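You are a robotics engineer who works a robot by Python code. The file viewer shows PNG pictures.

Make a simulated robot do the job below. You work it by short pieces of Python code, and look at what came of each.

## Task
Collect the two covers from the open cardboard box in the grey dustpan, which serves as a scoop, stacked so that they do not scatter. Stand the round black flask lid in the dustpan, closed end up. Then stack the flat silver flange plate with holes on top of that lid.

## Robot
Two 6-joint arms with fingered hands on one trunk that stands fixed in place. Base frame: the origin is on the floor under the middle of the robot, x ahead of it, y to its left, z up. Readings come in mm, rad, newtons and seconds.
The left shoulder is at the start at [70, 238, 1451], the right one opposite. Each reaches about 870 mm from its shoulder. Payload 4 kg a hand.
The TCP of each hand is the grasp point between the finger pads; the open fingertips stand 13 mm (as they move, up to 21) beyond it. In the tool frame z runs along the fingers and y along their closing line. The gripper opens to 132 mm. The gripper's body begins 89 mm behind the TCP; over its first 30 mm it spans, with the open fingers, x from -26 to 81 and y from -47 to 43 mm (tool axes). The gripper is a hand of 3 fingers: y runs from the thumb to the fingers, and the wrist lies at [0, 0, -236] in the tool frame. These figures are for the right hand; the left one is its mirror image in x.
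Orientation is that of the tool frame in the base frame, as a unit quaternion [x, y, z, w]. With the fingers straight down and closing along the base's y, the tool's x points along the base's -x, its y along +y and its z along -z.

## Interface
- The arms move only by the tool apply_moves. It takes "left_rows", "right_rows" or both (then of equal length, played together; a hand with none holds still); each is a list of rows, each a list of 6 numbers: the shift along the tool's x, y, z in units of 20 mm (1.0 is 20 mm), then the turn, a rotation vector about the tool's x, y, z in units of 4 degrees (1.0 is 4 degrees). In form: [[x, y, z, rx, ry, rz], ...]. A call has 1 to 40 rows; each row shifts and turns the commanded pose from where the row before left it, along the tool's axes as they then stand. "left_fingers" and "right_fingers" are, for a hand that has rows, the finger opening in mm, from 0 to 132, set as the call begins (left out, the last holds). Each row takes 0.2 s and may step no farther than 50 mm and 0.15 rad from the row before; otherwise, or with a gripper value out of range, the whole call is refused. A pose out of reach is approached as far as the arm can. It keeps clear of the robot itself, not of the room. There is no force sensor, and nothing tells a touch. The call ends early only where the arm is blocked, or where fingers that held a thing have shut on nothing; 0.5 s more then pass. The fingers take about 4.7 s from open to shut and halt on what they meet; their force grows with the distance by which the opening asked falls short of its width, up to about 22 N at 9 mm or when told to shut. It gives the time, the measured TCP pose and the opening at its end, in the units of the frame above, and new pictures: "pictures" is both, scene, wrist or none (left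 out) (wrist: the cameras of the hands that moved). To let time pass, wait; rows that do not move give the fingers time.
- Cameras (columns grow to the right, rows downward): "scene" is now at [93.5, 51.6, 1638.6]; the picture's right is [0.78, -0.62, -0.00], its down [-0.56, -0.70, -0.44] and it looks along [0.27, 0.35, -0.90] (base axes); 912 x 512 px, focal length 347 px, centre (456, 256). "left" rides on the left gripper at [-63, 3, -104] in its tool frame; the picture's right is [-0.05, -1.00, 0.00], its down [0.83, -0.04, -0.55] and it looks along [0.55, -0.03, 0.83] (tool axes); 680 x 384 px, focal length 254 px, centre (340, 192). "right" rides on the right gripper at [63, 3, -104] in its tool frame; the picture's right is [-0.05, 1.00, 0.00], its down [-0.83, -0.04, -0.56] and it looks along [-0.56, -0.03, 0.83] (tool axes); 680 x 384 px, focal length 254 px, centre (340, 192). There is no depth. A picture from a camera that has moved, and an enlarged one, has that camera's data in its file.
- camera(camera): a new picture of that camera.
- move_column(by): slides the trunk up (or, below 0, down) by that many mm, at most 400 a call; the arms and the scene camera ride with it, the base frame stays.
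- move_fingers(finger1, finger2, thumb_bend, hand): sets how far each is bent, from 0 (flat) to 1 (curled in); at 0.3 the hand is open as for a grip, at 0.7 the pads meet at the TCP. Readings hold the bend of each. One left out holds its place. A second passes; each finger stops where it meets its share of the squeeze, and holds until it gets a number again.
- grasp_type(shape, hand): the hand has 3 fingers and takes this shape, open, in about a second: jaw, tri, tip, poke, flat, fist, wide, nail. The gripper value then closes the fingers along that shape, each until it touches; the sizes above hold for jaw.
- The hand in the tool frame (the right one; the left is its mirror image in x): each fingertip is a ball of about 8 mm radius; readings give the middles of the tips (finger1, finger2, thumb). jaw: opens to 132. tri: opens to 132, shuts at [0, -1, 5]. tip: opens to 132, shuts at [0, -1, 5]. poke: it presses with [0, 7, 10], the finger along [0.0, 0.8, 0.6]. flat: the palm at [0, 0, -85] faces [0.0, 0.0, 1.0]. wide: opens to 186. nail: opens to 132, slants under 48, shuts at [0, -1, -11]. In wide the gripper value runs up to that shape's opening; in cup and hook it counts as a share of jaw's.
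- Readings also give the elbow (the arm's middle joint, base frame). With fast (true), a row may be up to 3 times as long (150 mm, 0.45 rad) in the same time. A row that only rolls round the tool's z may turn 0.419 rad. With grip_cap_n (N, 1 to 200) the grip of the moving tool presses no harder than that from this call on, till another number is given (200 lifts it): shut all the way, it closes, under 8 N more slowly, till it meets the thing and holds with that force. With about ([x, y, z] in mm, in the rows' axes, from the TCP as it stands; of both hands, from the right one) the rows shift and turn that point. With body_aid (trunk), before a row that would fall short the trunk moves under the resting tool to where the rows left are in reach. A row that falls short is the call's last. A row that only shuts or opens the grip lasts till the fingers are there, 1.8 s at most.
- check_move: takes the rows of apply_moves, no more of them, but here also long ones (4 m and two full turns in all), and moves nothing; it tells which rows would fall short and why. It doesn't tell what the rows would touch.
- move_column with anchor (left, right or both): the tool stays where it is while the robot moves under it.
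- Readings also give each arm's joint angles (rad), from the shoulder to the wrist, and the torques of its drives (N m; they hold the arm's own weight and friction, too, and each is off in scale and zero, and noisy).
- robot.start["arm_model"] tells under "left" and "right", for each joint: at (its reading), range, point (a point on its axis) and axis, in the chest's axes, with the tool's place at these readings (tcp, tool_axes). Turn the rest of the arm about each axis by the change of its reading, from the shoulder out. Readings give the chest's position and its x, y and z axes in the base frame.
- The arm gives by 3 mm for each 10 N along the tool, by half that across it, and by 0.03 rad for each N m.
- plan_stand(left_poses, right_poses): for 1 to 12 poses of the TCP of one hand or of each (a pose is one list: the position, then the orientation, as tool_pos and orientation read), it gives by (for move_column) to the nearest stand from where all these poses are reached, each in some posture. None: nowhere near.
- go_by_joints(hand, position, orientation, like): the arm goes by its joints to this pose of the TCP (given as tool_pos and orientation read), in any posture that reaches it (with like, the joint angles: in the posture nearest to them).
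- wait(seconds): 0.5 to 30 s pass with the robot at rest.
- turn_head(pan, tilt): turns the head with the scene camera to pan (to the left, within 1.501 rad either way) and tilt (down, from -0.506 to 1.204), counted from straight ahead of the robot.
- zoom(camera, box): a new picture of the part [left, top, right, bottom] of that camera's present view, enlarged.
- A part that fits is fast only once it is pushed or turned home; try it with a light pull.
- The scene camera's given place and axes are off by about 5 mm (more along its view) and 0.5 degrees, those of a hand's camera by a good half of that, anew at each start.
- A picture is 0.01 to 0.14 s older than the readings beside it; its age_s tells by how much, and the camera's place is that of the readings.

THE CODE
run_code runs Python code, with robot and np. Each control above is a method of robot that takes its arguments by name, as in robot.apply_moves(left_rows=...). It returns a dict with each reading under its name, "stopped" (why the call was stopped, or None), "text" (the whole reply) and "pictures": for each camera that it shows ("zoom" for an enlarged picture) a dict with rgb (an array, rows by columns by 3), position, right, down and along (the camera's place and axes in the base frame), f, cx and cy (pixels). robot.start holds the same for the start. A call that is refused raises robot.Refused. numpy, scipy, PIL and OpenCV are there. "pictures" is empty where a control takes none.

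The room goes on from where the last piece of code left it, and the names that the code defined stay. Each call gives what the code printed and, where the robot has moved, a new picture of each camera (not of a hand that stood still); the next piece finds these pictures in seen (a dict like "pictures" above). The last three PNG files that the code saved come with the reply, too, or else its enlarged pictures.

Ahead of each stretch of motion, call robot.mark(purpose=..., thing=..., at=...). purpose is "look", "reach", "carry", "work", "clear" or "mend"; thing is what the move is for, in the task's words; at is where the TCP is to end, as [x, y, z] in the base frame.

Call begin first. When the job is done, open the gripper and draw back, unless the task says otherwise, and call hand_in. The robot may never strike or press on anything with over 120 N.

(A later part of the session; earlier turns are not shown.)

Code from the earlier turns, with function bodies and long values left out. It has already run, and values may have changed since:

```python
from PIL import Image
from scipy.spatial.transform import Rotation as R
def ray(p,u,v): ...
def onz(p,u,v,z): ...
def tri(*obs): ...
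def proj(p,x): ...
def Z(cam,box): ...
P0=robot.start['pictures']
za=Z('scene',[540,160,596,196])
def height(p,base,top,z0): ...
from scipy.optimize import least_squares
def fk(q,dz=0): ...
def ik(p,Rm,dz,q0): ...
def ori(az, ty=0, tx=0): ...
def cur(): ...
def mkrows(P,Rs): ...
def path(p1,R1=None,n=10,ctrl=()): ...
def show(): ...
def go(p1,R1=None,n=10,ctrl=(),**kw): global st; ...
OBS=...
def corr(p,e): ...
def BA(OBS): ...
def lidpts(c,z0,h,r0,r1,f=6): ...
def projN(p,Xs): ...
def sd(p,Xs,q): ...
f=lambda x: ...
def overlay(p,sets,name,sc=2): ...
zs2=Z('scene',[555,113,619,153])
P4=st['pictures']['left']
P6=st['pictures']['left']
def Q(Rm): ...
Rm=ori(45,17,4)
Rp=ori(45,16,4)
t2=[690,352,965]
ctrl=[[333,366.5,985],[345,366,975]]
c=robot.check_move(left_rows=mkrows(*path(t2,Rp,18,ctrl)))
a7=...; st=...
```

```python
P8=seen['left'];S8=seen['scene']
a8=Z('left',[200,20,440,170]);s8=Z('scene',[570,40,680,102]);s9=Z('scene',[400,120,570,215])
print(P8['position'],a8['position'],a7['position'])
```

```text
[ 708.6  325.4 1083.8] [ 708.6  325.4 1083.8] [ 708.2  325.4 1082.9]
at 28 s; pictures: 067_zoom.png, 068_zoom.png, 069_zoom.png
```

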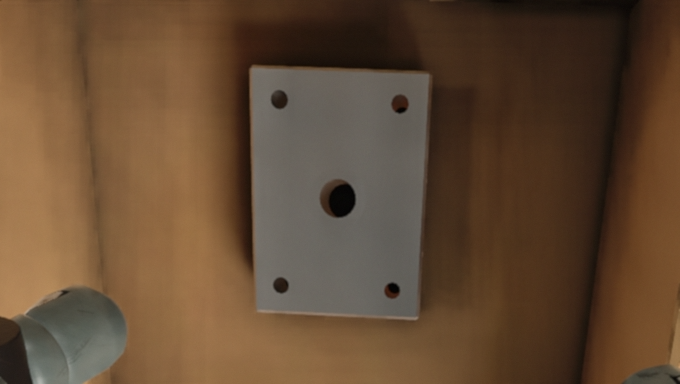

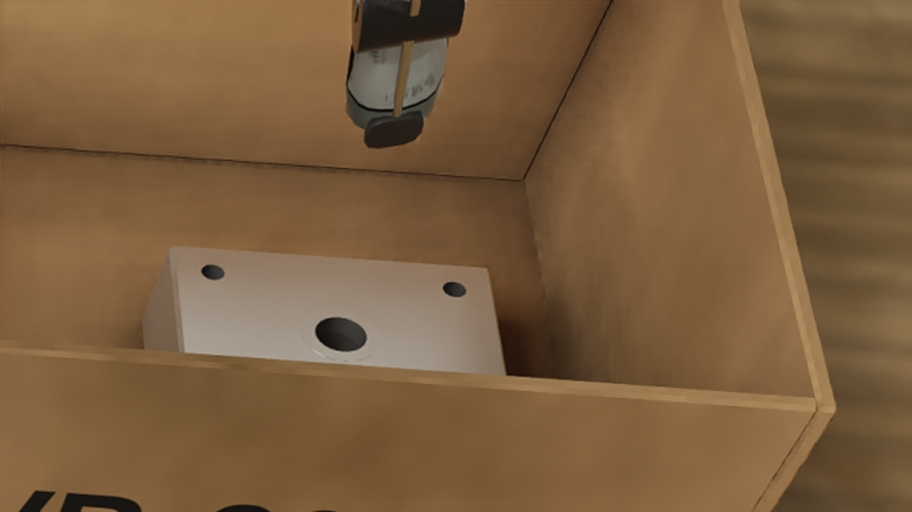

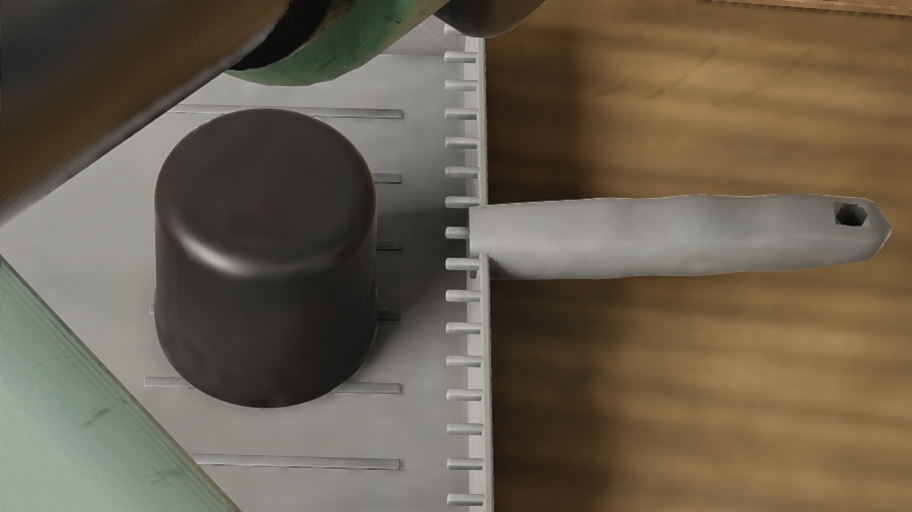

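```python
OBS['plH1']+=[('l',a8,281,285.5),('l',a7,281,286),('s',s8,213,272)]
OBS['plH2']+=[('l',a8,392,290.5),('l',a7,392,291)]
OBS['plH3']=[('l',a8,279.5,99),('l',a7,279,99.5),('s',s8,454,289),('s',za,588,178),('s',zs2,595,219)]
OBS['plH4']=[('l',a8,400,104),('l',a7,400,104.5),('s',za,598,337),('s',zs2,611,376)]
OBS['plC']=[('l',a8,338,198),('l',a7,337.5,198.5),('s',s8,341,334),('s',za,443,244),('s',zs2,444,284)]
OBS['hole']+=[('s',s9,851,213)]
OBS['rib2b']+=[('s',s9,403,114),('l',P6,220,74)];OBS['rib4b']+=[('s',s9,402,245),('l',P6,331,71)]
OBS['rib1b']+=[('l',P6,164,76)];OBS['rib7b']+=[('l',P6,498.5,66.5)]
OBS['rib6b']=[('s',s9,401,389),('l',P6,442.5,68),('l',P4,420.5,69.5)];OBS['rib7b']+=[('s',s9,400,465)]
OBS['floorFR']=[('s',s8,523,180),('s',zs2,705,37),('l',P8,217,16)]
def BA2(OBS,verbose=True):
    names=list(OBS);key=lambda c,p:(c,)+tuple(p['position'])
    views=sorted({key(o[0],o[1]) for n in names for o in OBS[n]});nv=len(views)
    x0=np.r_[np.zeros(18+6*nv),np.concatenate([tri(*[o[1:] for o in OBS[n]])[0] for n in names])]
    sig=np.r_[4,4,7,.4,.4,.4,[2.5,2.5,4,.3,.3,.3]*2,np.concatenate([[1,1,1,.15,.15,.15] if v[0]!='s' else [.5,.5,.5,.07,.07,.07] for v in views])];m=len(sig)
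    def f(x):
        E=dict(zip('slr',x[:18].reshape(3,6)));V=dict(zip(views,x[18:m].reshape(-1,6)));X=x[m:].reshape(-1,3);r=list(x[:m]/sig);cache={}
        for n,xx in zip(names,X):
            for c,p,u,v in OBS[n]:
                if id(p) not in cache: cache[id(p)]=corr(p,E[c]+V[key(c,p)])
                r+=list((proj(cache[id(p)],xx)-[u,v])/1.0)
        pz=[xx[2] for n,xx in zip(names,X) if n.startswith('paper')]
        r+=list((np.array(pz)-np.mean(pz))/0.3)
        for pre in ('pl','sp'):
            pz=[xx[2] for n,xx in zip(names,X) if n.startswith(pre)];r+=list((np.array(pz)-np.mean(pz))/0.3)
        return np.array(r)
    s=least_squares(f,x0,loss='soft_l1',f_scale=2);E=dict(zip('slr',s.x[:18].reshape(3,6)));X=dict(zip(names,s.x[m:].reshape(-1,3)))
    sdv=np.sqrt(np.diag(np.linalg.inv(s.jac.T@s.jac)))[m:].reshape(-1,3)
    print('cost',2*s.cost,len(s.fun)-len(x0),E)
    for n,e in zip(names,sdv): print(n,X[n],e)
    return E,X
E,X=BA2(OBS)
zac=corr(za,E['s']);h=X['plC'][2]
print(height(zac,(649,383),(617,444),h),height(zac,(247,347),(221,412),h))
d=X['plH1']+X['plH3']-X['plH2']-X['plH4'];print('az',np.degrees(np.arctan2(d[1],d[0])))
print(onz(corr(a8,E['l']),338,198,h))
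```

```text
cost 293.14849619376736 104 {'s': array([-5.36, 13.5 , -0.81,  0.07,  0.55, -0.02]), 'l': array([-1.27,  3.24,  0.8 ,  0.24,  0.42,  0.14]), 'r': array([ 1.64, -0.59,  1.77, -0.03,  0.07, -0.13])}
paperNL [414.02 630.69 820.94] [2.17 2.11 3.46]
paperNR [573.17 493.61 820.77] [1.98 1.95 3.45]
paperFR [670.29 606.35 820.94] [2.17 2.22 3.47]
lipcorner [303.63 552.78 822.97] [2.41 2.11 3.78]
lipinner [334.81 520.4  827.21] [2.34 2.09 4.14]
rib1a [362.06 461.18 824.04] [2.15 1.87 3.93]
rib2a [341.33 438.22 822.73] [2.22 1.84 3.96]
rib1b [426.78 407.03 828.37] [1.92 1.77 3.52]
rib2b [406.7  384.26 835.13] [1.95 1.8  4.06]
pancorner [307.61 229.47 867.54] [2.05 2.13 3.81]
hole [470.62 247.15 875.95] [1.73 1.81 3.2 ]
plH1 [729.83 376.79 844.21] [1.88 1.91 3.25]
plH2 [701.44 348.28 844.18] [1.82 1.86 3.23]
rimNL [533.15 402.31 909.8 ] [1.81 1.79 3.2 ]
rimFL [673.4  545.94 907.74] [2.04 2.07 3.37]
sp0 [660.12 -77.54 842.94] [4.17 1.86 5.38]
sp1 [ 702.88 -120.03  842.84] [4.5  1.98 5.4 ]
sp2 [ 745.53 -162.64  842.86] [4.84 2.16 5.41]
sp3 [745.69 -77.34 842.98] [4.81 1.92 5.4 ]
sp4 [ 788.46 -119.95  842.9 ] [5.14 2.05 5.41]
rib4b [369.09 341.18 848.04] [1.79 1.82 3.7 ]
rib7b [315.49 278.43 842.63] [1.77 1.85 3.44]
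plH3 [772.77 334.4  844.24] [1.93 1.92 3.26]
plH4 [744.24 305.79 844.13] [1.86 1.87 3.24]
plC [737.17 341.28 844.15] [1.87 1.89 3.24]
rib6b [333.82 299.73 843.75] [1.75 1.82 3.51]
floorFR [851.02 363.2  824.6 ] [2.48 2.15 3.61]
(array([744.1 , 292.18, 844.15]), array([744.14, 292.07, 824.36])) (array([687.9 , 348.28, 844.15]), array([687.98, 348.14, 823.2 ]))
az 45.10195434714514
[736.88 341.56 844.15]
at 28 s; pictures: none, as the robot has not moved
```

```python
for k in OBS: OBS[k]=[o for o in OBS[k] if not(k.startswith('rib') and o[1] is s9)]
OBS['rib1b'].append(('s',s9,403,114));OBS['rib2b'].append(('s',s9,402,178));OBS['rib4b'].append(('s',s9,401,315));OBS['rib6b'].append(('s',s9,400,465))
E,X=BA2(OBS)
zac=corr(za,E['s']);h=X['plC'][2]
print(height(zac,(649,383),(617,444),h),height(zac,(247,347),(221,412),h))
d=X['plH1']+X['plH3']-X['plH2']-X['plH4'];print('az',np.degrees(np.arctan2(d[1],d[0])))
print(onz(corr(a8,E['l']),338,198,h))
tips=np.array([[-12,38,5.4],[12,38,5.2],[0,-38,3.7]]);print(tips@Rp.T, np.array(st['left_fingertips'])@Rp.T)
```

```text
cost 35.9888995261322 104 {'s': array([-3.2 ,  3.64, -1.8 , -0.4 ,  0.49,  0.34]), 'l': array([ 1.18,  0.68, -0.1 ,  0.07,  0.2 ,  0.28]), 'r': array([ 1.29,  0.5 ,  1.18, -0.06,  0.03, -0.06])}
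paperNL [416.28 628.81 822.32] [1.97 1.9  3.14]
paperNR [574.34 491.25 822.2 ] [1.82 1.77 3.14]
paperFR [671.26 602.97 822.25] [2.01 2.01 3.15]
lipcorner [305.3  551.66 823.66] [2.1  1.9  3.41]
lipinner [337.73 518.74 830.1 ] [2.14 1.93 3.91]
rib1a [364.76 459.83 827.19] [1.95 1.7  3.65]
rib2a [344.18 437.1  826.  ] [2.02 1.68 3.7 ]
rib1b [428.81 405.55 823.55] [1.74 1.62 3.01]
rib2b [409.1  382.76 823.61] [1.71 1.61 3.03]
pancorner [309.22 229.53 870.18] [1.89 1.97 3.57]
hole [472.39 247.37 880.14] [1.56 1.58 2.85]
plH1 [729.43 373.89 846.76] [1.73 1.74 2.97]
plH2 [701.22 345.73 846.78] [1.68 1.7  2.95]
rimNL [534.48 400.4  912.67] [1.65 1.62 2.89]
rimFL [674.28 542.73 909.23] [1.9  1.89 3.11]
sp0 [660.7  -78.65 845.3 ] [4.   1.76 5.24]
sp1 [ 703.23 -121.2   845.22] [4.32 1.91 5.26]
sp2 [ 745.64 -163.86  845.26] [4.64 2.11 5.27]
sp3 [745.78 -78.62 845.34] [4.61 1.83 5.26]
sp4 [ 788.27 -121.26  845.28] [4.93 1.99 5.27]
rib4b [369.5  337.22 824.04] [1.64 1.61 3.03]
rib7b [310.47 269.09 825.28] [ 3.53  4.4  10.13]
plH3 [771.86 331.57 846.66] [1.77 1.76 2.98]
plH4 [743.55 303.31 846.69] [1.71 1.72 2.96]
plC [736.61 338.59 846.72] [1.72 1.73 2.97]
rib6b [330.03 291.49 823.83] [1.6  1.62 3.  ]
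floorFR [850.35 359.96 825.74] [2.32 1.98 3.36]
(array([743.03, 289.77, 846.72]), array([743.07, 289.64, 826.82])) (array([687.53, 345.99, 846.72]), array([687.61, 345.84, 825.63]))
az 44.948787661710455
[736.84 338.7  846.72]
[[ 36.11  17.69   0.77]
 [ 20.07  34.36  -5.64]
 [-25.91 -27.35  -6.2 ]] [[ 46.87  29.69   2.79]
 [ 30.74  44.48  -3.77]
 [-37.39 -39.28  -7.37]]
at 28 s; pictures: none, as the robot has not moved
```

```python
st['left_tool_pos']=[690.5,350.9,966.5]
g=[736.2,339.8,842.5];ctrl=[[733,341,910]]
c=robot.check_move(left_rows=mkrows(*path(g,Rp,10,ctrl)));print(c['text'])
if c['text'].startswith('every row'):
    robot.mark(purpose='reach',thing='flat silver flange plate with holes',at=g)
    go(g,Rp,10,ctrl,pictures='wrist');P9=st['pictures']['left']
    a9=Z('left',[190,90,490,259])
```

```text
every row is in reach
left fingertips at the last pose, as now bent (base frame): [[784.0, 369.0, 844.0], [767.0, 385.0, 837.0], [699.0, 300.0, 833.0]]
stopped None
time 30.4
left_tool_pos [737.9, 339.3, 840.6]
left_orientation [0.384, 0.912, -0.023, 0.142]
left_gripper_width 88.1
left_bend [0.42, 0.42, 0.44]
left_fingertips [[-11.4, 54.2, 4.3], [11.4, 52.8, 4.5], [-0.3, -54.6, 3.8]]
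left_joint angles [1.159, 0.23, 0.0, 0.585, 0.29, -1.536, 0.592]
left_joint torques [18.29, 1.43, 0.29, 5.48, 0.15, 0.18, -0.03]
chest position [3.8, 0.4, 1141.7]
right_tool_pos [544.9, -238.5, 720.6]
at 30 s; pictures: scene, left, 072_zoom.png
```

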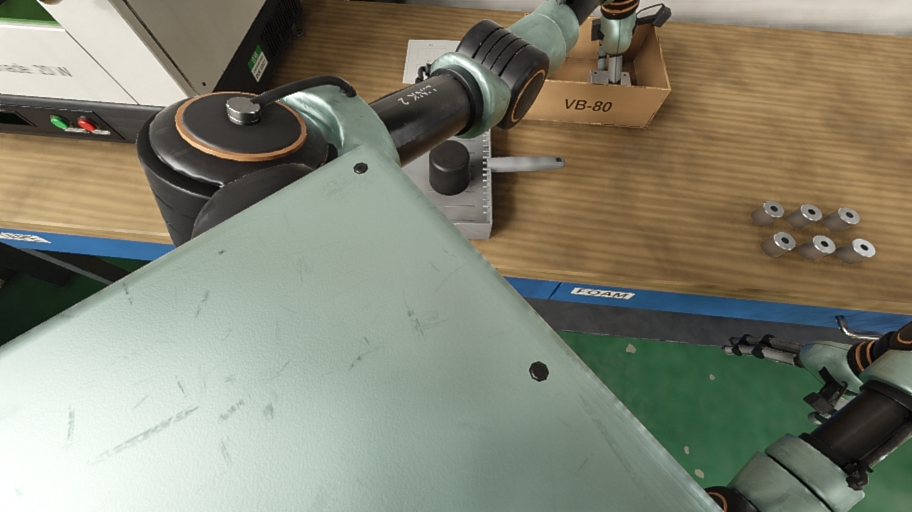

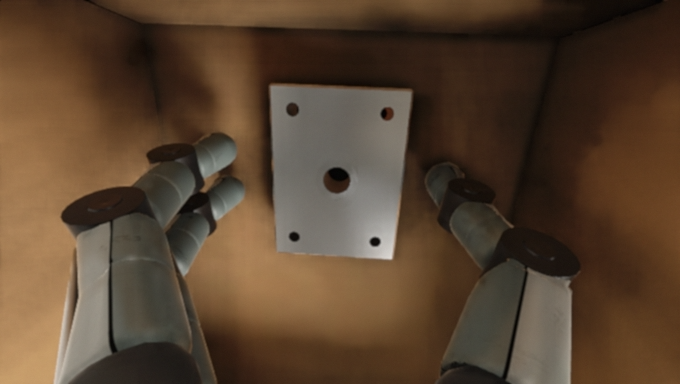

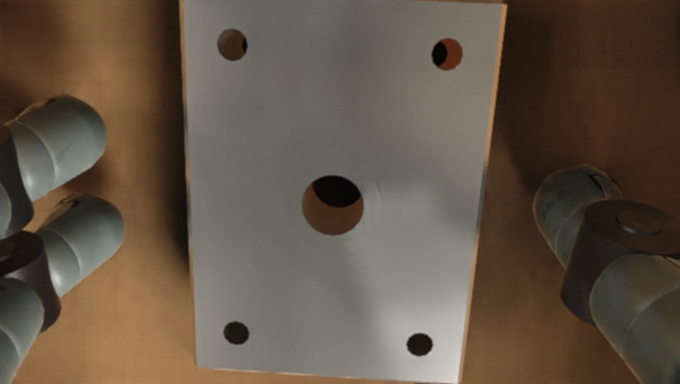

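```python
PM=np.array([[-30,20,0],[-30,-20,0],[30,20,0],[30,-20,0],[0,0,0.]])
def platepose(p,q,x0):
    pc=corr(p,E['l'])
    f=lambda x:(projN(pc,PM@R.from_euler('xyz',x[3:],degrees=True).as_matrix().T+x[:3])-q).ravel()
    s=least_squares(f,x0);return s.x,np.abs(s.fun).max()
x,e=platepose(a9,np.array([(236,332.5),(419.5,344),(232.5,44.5),(447,54),(333,205)]),[737,339,846,0,0,-45]);print(x,e)
p,Rm=cur();print(p, a9['position']-Rm@np.array([-63,3,-104]),p+tips@Rm.T)
if 3<x[2]-p[2]<9:
    st=robot.apply_moves(left_rows=[[0]*6],left_fingers=0,grip_cap_n=22,pictures='wrist');show()
    a10=Z('left',[190,90,490,259])
```

```text
[736.41 338.29 846.56  -0.09  -0.02 -45.12] 0.22981845520098432
[737.9 339.3 840.6] [736.   339.6  841.17] [[774.05 356.91 841.29]
 [758.05 373.59 834.85]
 [711.93 311.99 834.5 ]]
stopped None
time 32.6
left_tool_pos [738.2, 339.6, 841.1]
left_orientation [0.384, 0.912, -0.023, 0.142]
left_gripper_width 54.4
left_bend [0.55, 0.55, 0.52]
left_fingertips [[-11.5, 33.9, 4.6], [12.1, 33.9, 5.4], [0.7, -37.9, 3.4]]
left_joint angles [1.159, 0.23, 0.0, 0.579, 0.29, -1.536, 0.592]
left_joint torques [18.98, 2.34, 0.12, 5.8, 0.11, 0.16, -0.03]
chest position [4.0, 0.3, 1141.7]
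right_tool_pos [545.0, -236.6, 721.4]
at 33 s; pictures: scene, left, 075_zoom.png
```

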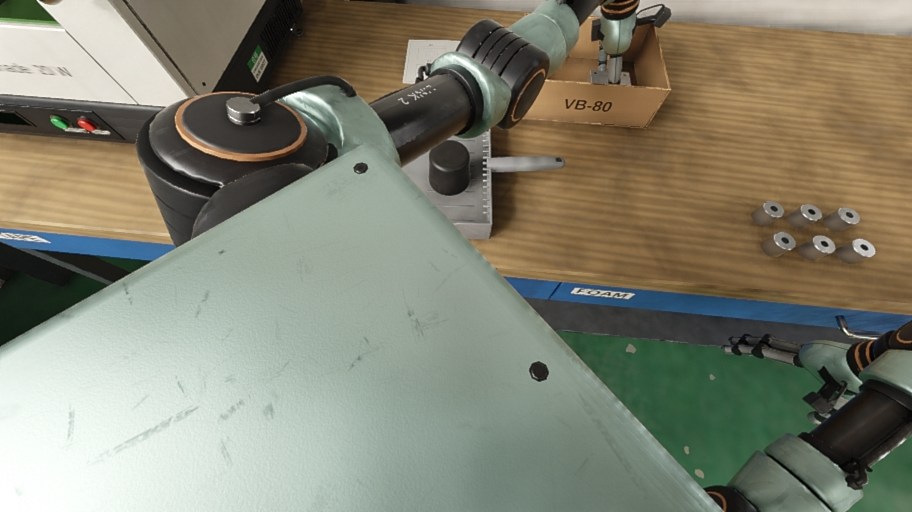

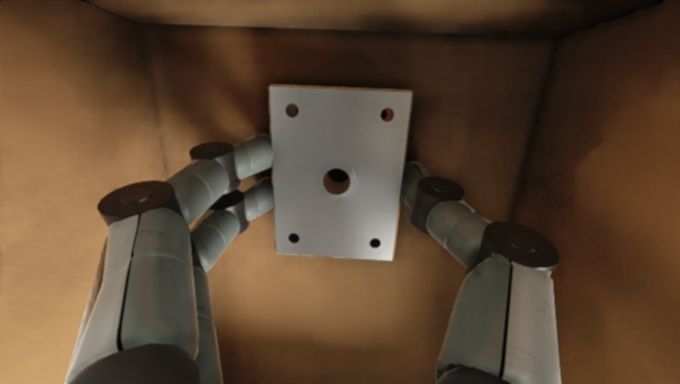

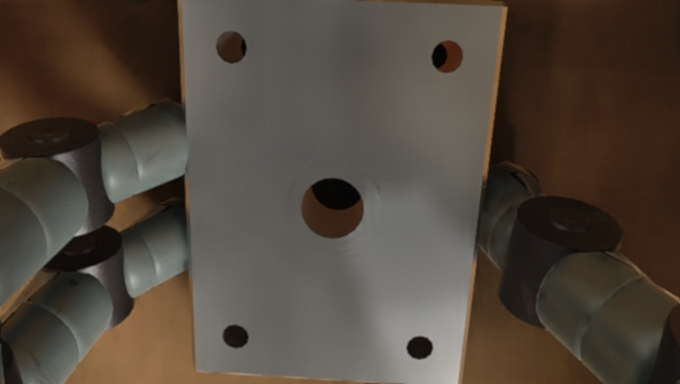

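```python
pp,Rpp=cur()
robot.mark(purpose='carry',thing='flat silver flange plate with holes',at=[334,365,906])
go([692,351,960],None,10,[[737,340,905]],pictures='wrist')
a11=Z('left',[190,90,490,259])
```

```text
stopped None
time 35.0
left_tool_pos [690.9, 349.2, 960.8]
left_orientation [0.385, 0.912, -0.024, 0.141]
left_gripper_width 53.6
left_bend [0.55, 0.55, 0.52]
left_fingertips [[-12.2, 32.9, 4.4], [12.1, 33.9, 5.4], [0.7, -37.9, 3.4]]
left_joint angles [1.117, 0.297, 0.0, 1.047, 0.363, -1.95, 0.693]
left_joint torques [19.54, 2.87, 0.16, 5.85, 0.17, 0.29, -0.04]
chest position [4.2, 0.6, 1141.7]
right_tool_pos [545.2, -236.5, 721.4]
at 35 s; pictures: scene, left, 078_zoom.png
```

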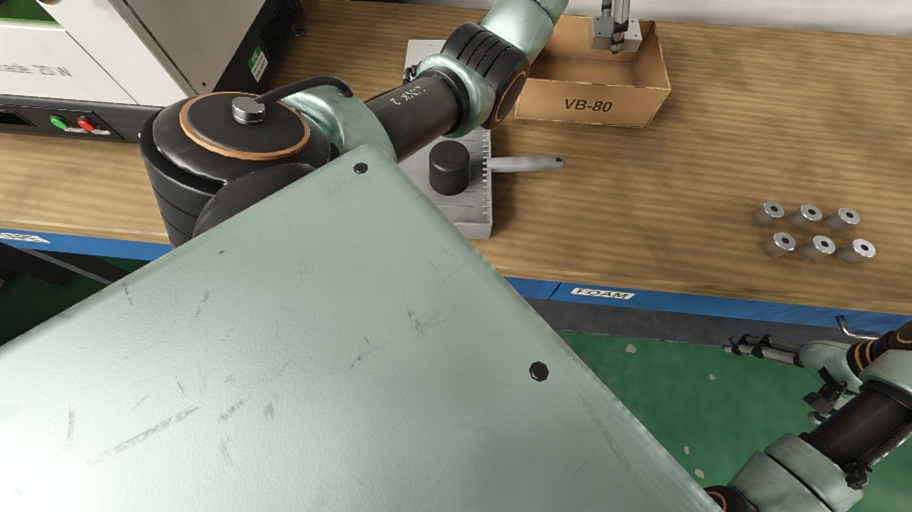

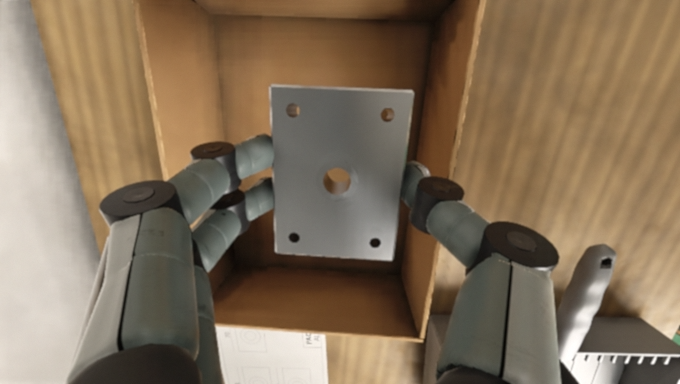

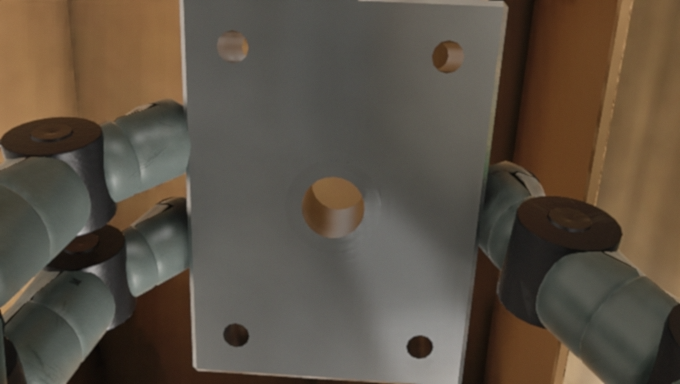

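```python
x,e=platepose(a11,np.array([(236,335),(419.5,346.5),(233,46),(447.5,56.5),(333,207.5)]),[691,351,966,0,0,-45]);print(x,e)
def tcp_from_cam(p):
    L0=P0['left'];B0=np.c_[L0['right'],L0['down'],L0['along']];R0=R.from_quat(robot.start['left_orientation']).as_matrix()
    Rm=np.c_[p['right'],p['down'],p['along']]@B0.T@R0
    return p['position']-Rm@np.array([-63,3,-104]),Rm
print('offset',x[:3]-cur()[0],x[:3]-tcp_from_cam(a11)[0])
P6c=corr(P6,E['l']);s9c=corr(s9,E['s'])
q1=np.array([(251,178),(425,178),(337,263),(336,89)],float)
q2=np.array([(266,108),(155,195),(376,195),(154,312),(378,315),(266,407)],float)
f=lambda x: np.r_[sd(P6c,lidpts(x[:2],824,*x[2:]),q1),sd(s9c,lidpts(x[:2],824,*x[2:]),q2)]
s=least_squares(f,[333,365,65,37,35],diff_step=1e-3);print(s.x,s.fun);lid2=s.x
overlay(P6c,[(lidpts(lid2[:2],824,*lid2[2:]),True)],'o.png');overlay(s9c,[(lidpts(lid2[:2],824,*lid2[2:]),True)],'o2.png',1)
for dz in (-30,-20,0):
    for p in ([691,351,960],[334,366,930],[334,366,904],[345,366,980],[400,380,1030]):
        q,e=ik(np.array(p,float),Rp,dz,np.array([0,0.6,1.5,0.6,-1.3,0.8]));print('   ',dz,p,q,round(e,1))
```

```text
[690.06 350.22 966.05   0.06   0.09 -45.2 ] 0.2919528308858901
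offset [-0.84  1.02  5.25] [ 0.2  -1.32  5.65]
[333.43 364.77  64.98  37.18  34.24] [-0.91  0.58  0.61 -2.91 -0.2  -1.57  1.42  2.23  1.42 -1.77]
    -30 [691, 351, 960] [ 0.9   0.25  0.55  0.36 -1.26  0.52] 0.0
    -30 [334, 366, 930] [-0.6   1.01  2.08  0.85 -1.    1.21] 0.0
    -30 [334, 366, 904] [-0.55  0.87  2.01  0.8  -1.05  1.09] 0.0
    -30 [345, 366, 980] [-0.73  1.49  2.18  0.96 -0.75  1.55] 0.0
    -30 [400, 380, 1030] [-0.4   1.32  2.12  1.16 -1.07  1.31] 0.0
    -20 [691, 351, 960] [ 0.92  0.24  0.48  0.36 -1.21  0.5 ] 0.0
    -20 [334, 366, 930] [-0.58  0.95  2.05  0.83 -1.03  1.16] 0.0
    -20 [334, 366, 904] [-0.54  0.82  1.98  0.78 -1.05  1.05] 0.0
    -20 [345, 366, 980] [-0.64  1.28  2.16  0.95 -0.9   1.4 ] 0.0
    -20 [400, 380, 1030] [-0.37  1.23  2.1   1.11 -1.12  1.27] 0.0
    0 [691, 351, 960] [ 1.04  0.23  0.19  0.36 -1.04  0.43] 1.0
    0 [334, 366, 930] [-0.55  0.85  2.    0.79 -1.05  1.07] 0.0
    0 [334, 366, 904] [-0.51  0.74  1.92  0.75 -1.06  0.98] 0.0
    0 [345, 366, 980] [-0.58  1.09  2.11  0.9  -1.01  1.26] 0.0
    0 [400, 380, 1030] [-0.34  1.1   2.06  1.04 -1.19  1.2 ] 0.0
at 35 s; pictures: o.png, o2.png
```

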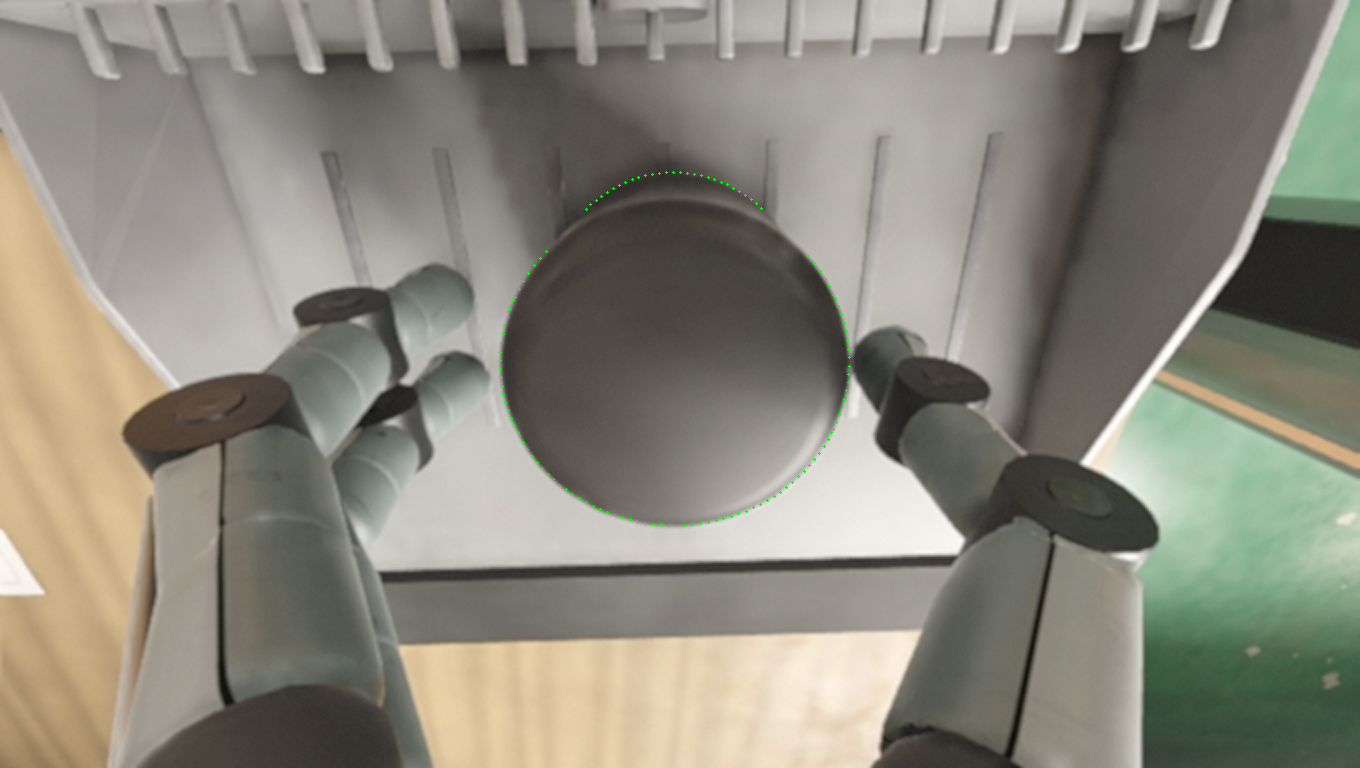

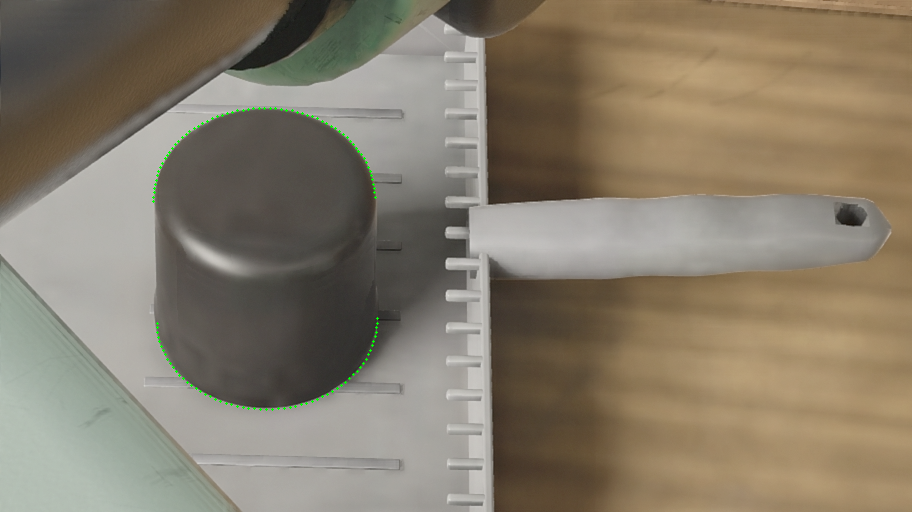

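```python
robot.mark(purpose='carry',thing='flat silver flange plate with holes',at=[334,365,904])
st=robot.move_column(by=280,anchor='left');show()
t3=[333.8,365.3,924];ctrl=[[480,360,968],[333.8,365.3,965]]
if st['stopped'] is None and st['left_gripper_width']>50:
    c=robot.check_move(left_rows=mkrows(*path(t3,Rp,17,ctrl)));print(c['text'])
    if c['text'].startswith('every row'):
        go(t3,Rp,17,ctrl,pictures='wrist');P12=st['pictures']['left']
        a12=Z('left',[190,90,490,259])
```

```text
stopped None
time 39.8
left_tool_pos [692.1, 351.1, 957.7]
left_orientation [0.385, 0.912, -0.024, 0.141]
left_gripper_width 53.6
left_bend [0.55, 0.55, 0.52]
left_fingertips [[-12.2, 32.9, 4.4], [12.1, 33.9, 5.4], [0.7, -37.9, 3.4]]
left_joint angles [0.859, 0.251, 0.0, 0.625, 0.368, -1.292, 0.532]
left_joint torques [17.55, 3.64, 0.26, 7.06, 0.29, 0.15, 0.04]
chest position [5.2, 1.0, 1418.9]
right_tool_pos [544.0, -237.9, 1000.1]
every row is in reach
left fingertips at the last pose, as now bent (base frame): [[365.0, 377.0, 925.0], [349.0, 394.0, 919.0], [307.0, 336.0, 918.0]]
stopped None
time 43.5
left_tool_pos [331.5, 364.1, 924.5]
left_orientation [0.382, 0.913, -0.021, 0.142]
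left_gripper_width 53.6
left_bend [0.55, 0.55, 0.52]
left_fingertips [[-12.2, 32.9, 4.4], [12.1, 33.9, 5.4], [0.7, -37.9, 3.4]]
left_joint angles [-0.607, 0.986, 0.0, 2.089, 0.82, -1.007, 1.211]
left_joint torques [3.04, 8.88, 0.37, 4.49, -0.04, 0.34, -0.01]
chest position [3.1, 1.4, 1419.2]
right_tool_pos [544.7, -237.1, 1001.0]
at 44 s; pictures: scene, right, left, 083_zoom.png
```

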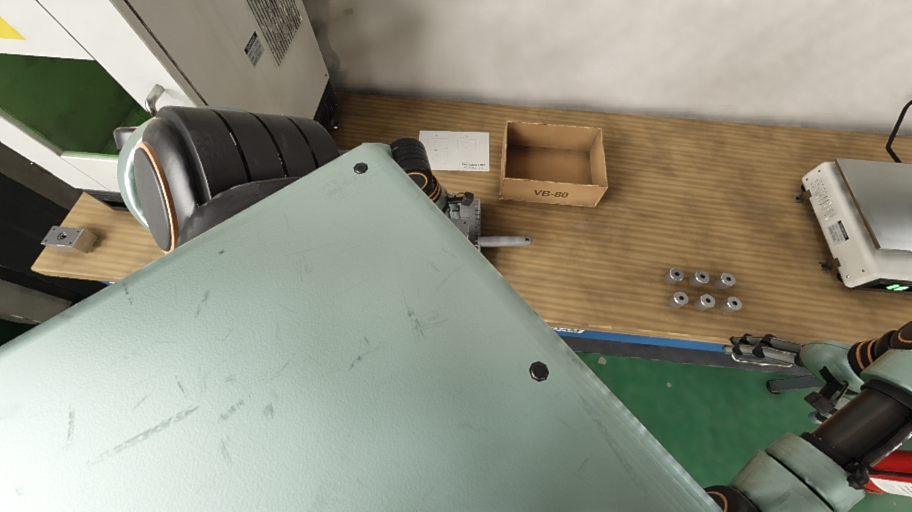

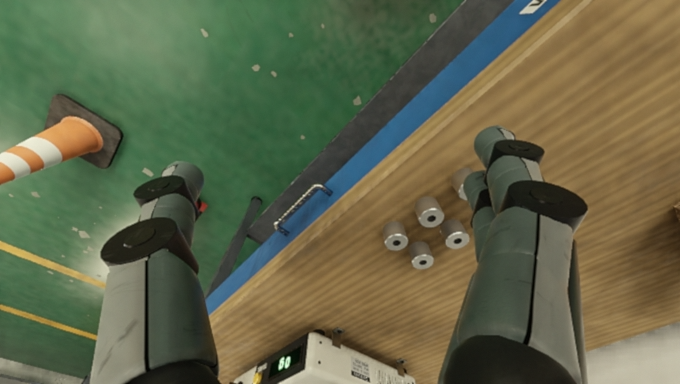

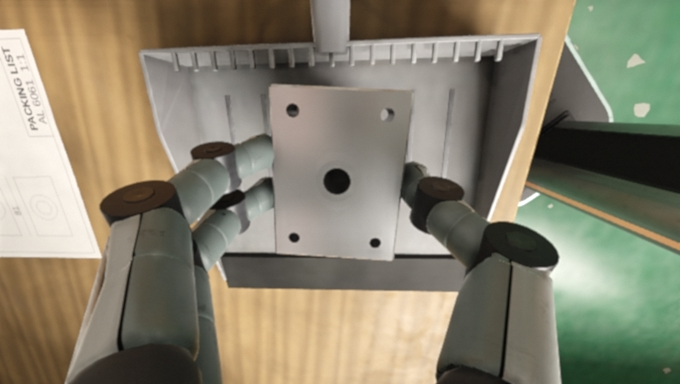

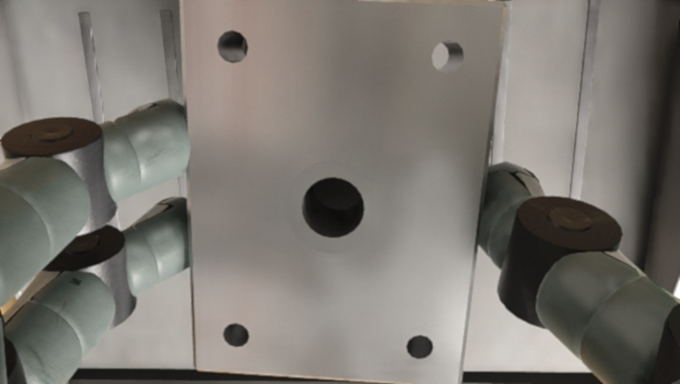

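```python
qh=np.array([(236,335),(419.5,346.5),(233,46),(447.5,56.5),(333,207.5)])
x,e=platepose(a12,qh,[333,365,930,0,0,-45]);print(x,e,tcp_from_cam(a12)[0])
ob=[(a12,'rib1b',85,12),(a12,'rib2b',166,11),(P12,'pancorner',541.5,34.5),(P12,'lipcorner',228,287.5),(P12,'paperNR',24,29),(P12,'paperNL',101,258.5)]
for p,n,u,v in ob: print(n,onz(corr(p,E['l']),u,v,X[n][2])-X[n])
for n,u,v in [('rib1b',164,76),('rib2b',220,74),('rib4b',331,71),('rib6b',442.5,68)]: print(n,onz(P6c,u,v,X[n][2])-X[n])
```

```text
[329.79 363.07 929.89   0.37   0.29 -44.73] 0.2922747726195496 [329.6  364.41 924.24]
rib1b [-1.85  0.32  0.  ]
rib2b [-2.07  0.73  0.  ]
pancorner [-2.06  0.68  0.  ]
lipcorner [-1.89  0.26  0.  ]
paperNR [-2.48  0.12  0.  ]
paperNL [-1.56  1.88  0.  ]
rib1b [-1.2   0.11  0.  ]
rib2b [-1.18 -0.25  0.  ]
rib4b [-0.89 -0.21  0.  ]
rib6b [-0.96 -0.26  0.  ]
at 44 s; pictures: none, as the robot has not moved
```

```python
p,Rm=cur()
go(p+[2.2,2.3,-22.3],None,7,[p+[2.2,2.3,-10]],pictures='wrist');P13=st['pictures']['left']
a13=Z('left',[190,90,490,259])
```

```text
stopped None
time 45.1
left_tool_pos [335.9, 365.4, 906.3]
left_orientation [0.383, 0.912, -0.02, 0.143]
left_gripper_width 53.8
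left_bend [0.55, 0.55, 0.52]
left_fingertips [[-11.8, 33.6, 4.3], [12.1, 33.9, 5.4], [0.7, -37.9, 3.4]]
left_joint angles [-0.564, 0.883, 0.0, 2.025, 0.798, -1.037, 1.112]
left_joint torques [0.66, 6.96, 0.19, 2.17, -0.06, -0.17, -0.06]
chest position [2.2, 1.0, 1420.3]
right_tool_pos [543.2, -236.4, 1001.4]
at 45 s; pictures: scene, left, 086_zoom.png
```

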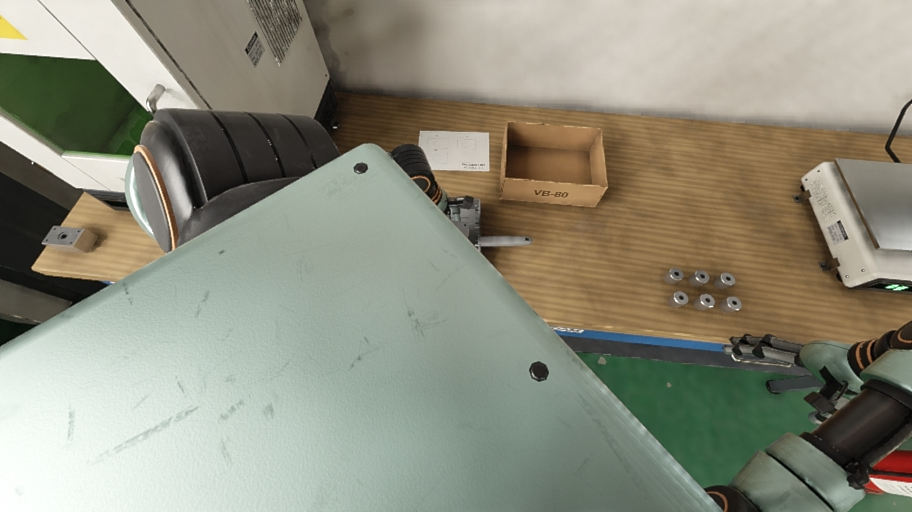

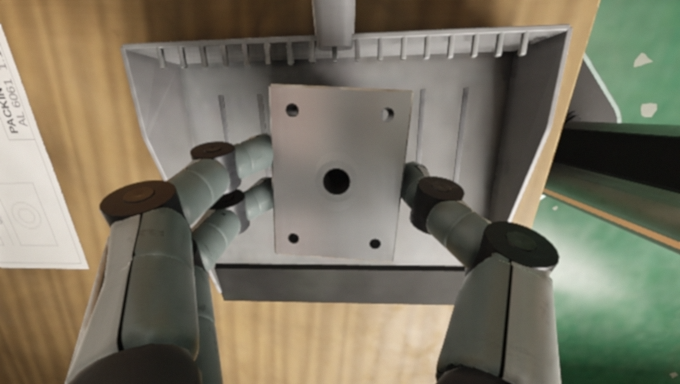

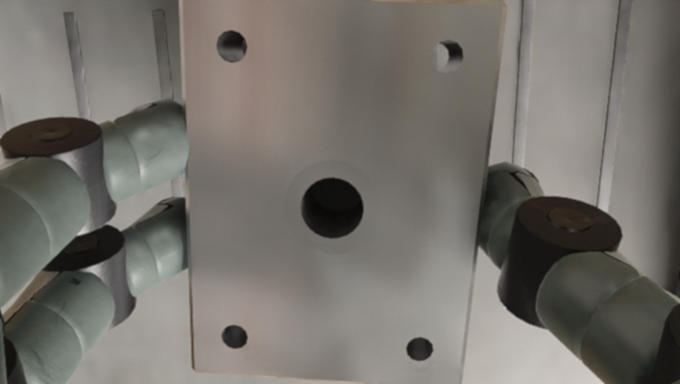

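```python
t4=[395,385,1015]
robot.mark(purpose='clear',thing='flat silver flange plate with holes',at=t4)
st=robot.apply_moves(left_rows=[[0]*6],left_fingers=92,pictures='wrist');show()
P14=st['pictures']['left'];Image.fromarray(P14['rgb']).save('rel.png')
p,Rm=cur();ctrl=[p+[0,0,55],p+[5,0,80]]
c=robot.check_move(left_rows=mkrows(*path(t4,ori(45,6,0),10,ctrl)));print(c['text'])
if c['text'].startswith('every row') and st['left_gripper_width']>80:
    go(t4,ori(45,6,0),10,ctrl,pictures='both')
```

```text
stopped None
time 46.6
left_tool_pos [334.7, 365.7, 902.1]
left_orientation [0.381, 0.913, -0.02, 0.142]
left_gripper_width 91.6
left_bend [0.42, 0.42, 0.43]
left_fingertips [[-11.8, 54.3, 5.6], [11.6, 52.3, 4.9], [0.8, -55.2, 4.3]]
left_joint angles [-0.562, 0.867, 0.0, 2.016, 0.789, -1.038, 1.101]
left_joint torques [1.54, 8.33, 0.29, 4.23, 0.04, 0.22, 0.02]
chest position [2.3, 0.4, 1419.2]
right_tool_pos [545.1, -237.6, 1001.1]
every row is in reach
left fingertips at the last pose, as now bent (base frame): [[442.0, 414.0, 1011.0], [424.0, 430.0, 1009.0], [356.0, 345.0, 1011.0]]
stopped None
time 48.8
left_tool_pos [396.2, 383.7, 1014.6]
left_orientation [0.383, 0.922, -0.019, 0.052]
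left_gripper_width 91.9
left_bend [0.42, 0.42, 0.42]
left_fingertips [[-11.8, 54.3, 5.6], [11.6, 52.3, 4.9], [0.8, -55.2, 4.3]]
left_joint angles [-0.147, 0.925, 0.0, 2.046, 0.962, -1.609, 1.164]
left_joint torques [5.39, 9.56, 0.21, 3.51, -0.04, -0.05, -0.01]
chest position [3.4, 1.8, 1419.7]
right_tool_pos [545.2, -237.5, 1001.1]
at 49 s; pictures: scene, left, rel.png
```

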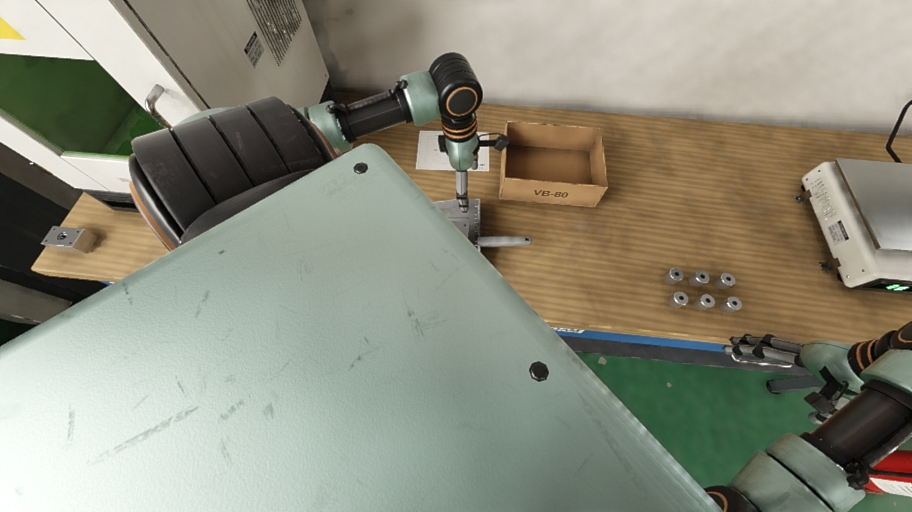

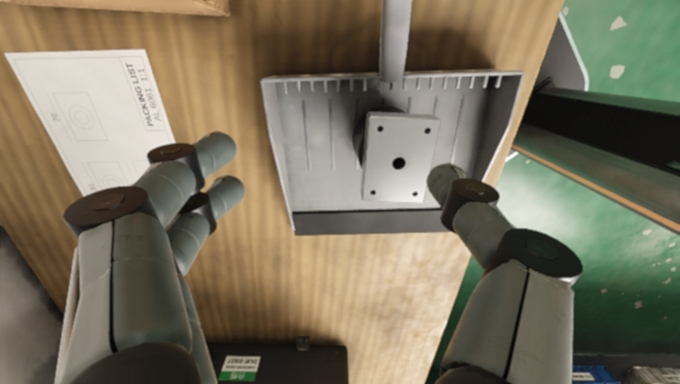

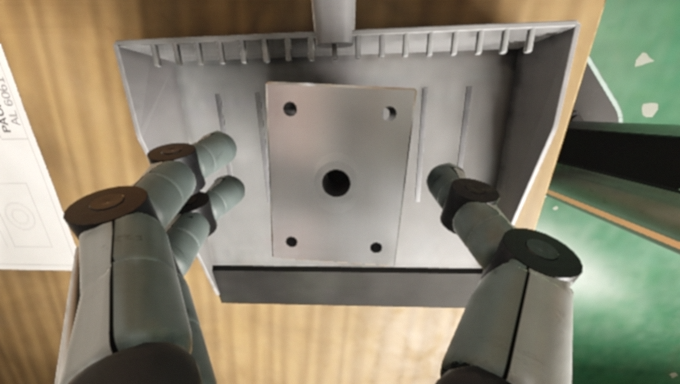

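```python
P15=robot.camera(camera='left')['pictures']['left']
x,e=platepose(P15,np.array([(373,192),(415,194),(380.5,128.5),(427.5,130.5),(399,163)]),[333,365,910,0,0,-45]);print(x,e,lid2)
a15=Z('left',[300,95,500,215])
overlay(corr(a15,E['l']),[(lidpts(lid2[:2],824,*lid2[2:]),True)],'o.png')
```

```text
[334.76 364.81 912.1   -0.61   1.17 -44.98] 0.20309979186004057 [333.43 364.77  64.98  37.18  34.24]
at 49 s; pictures: o.png
```

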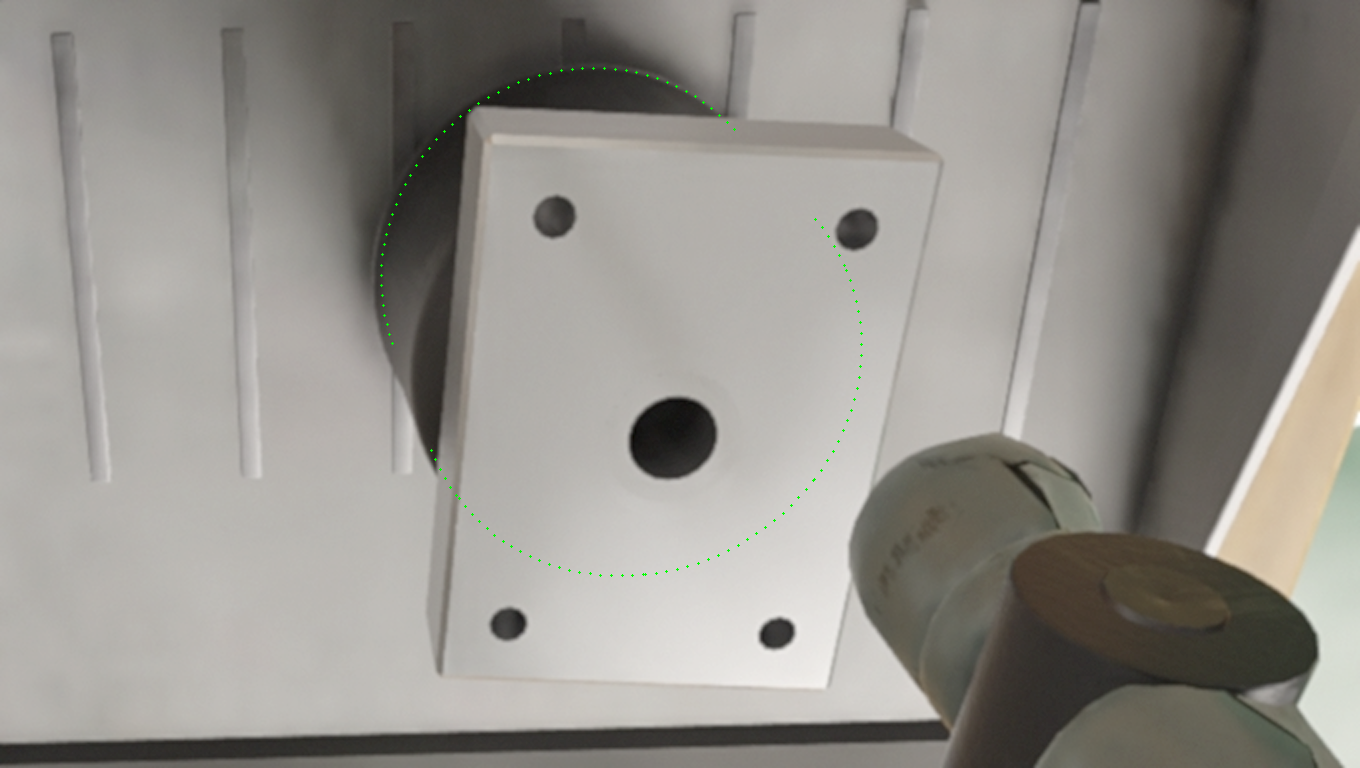

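Request:
hand_in()

```text
Handed in.
```

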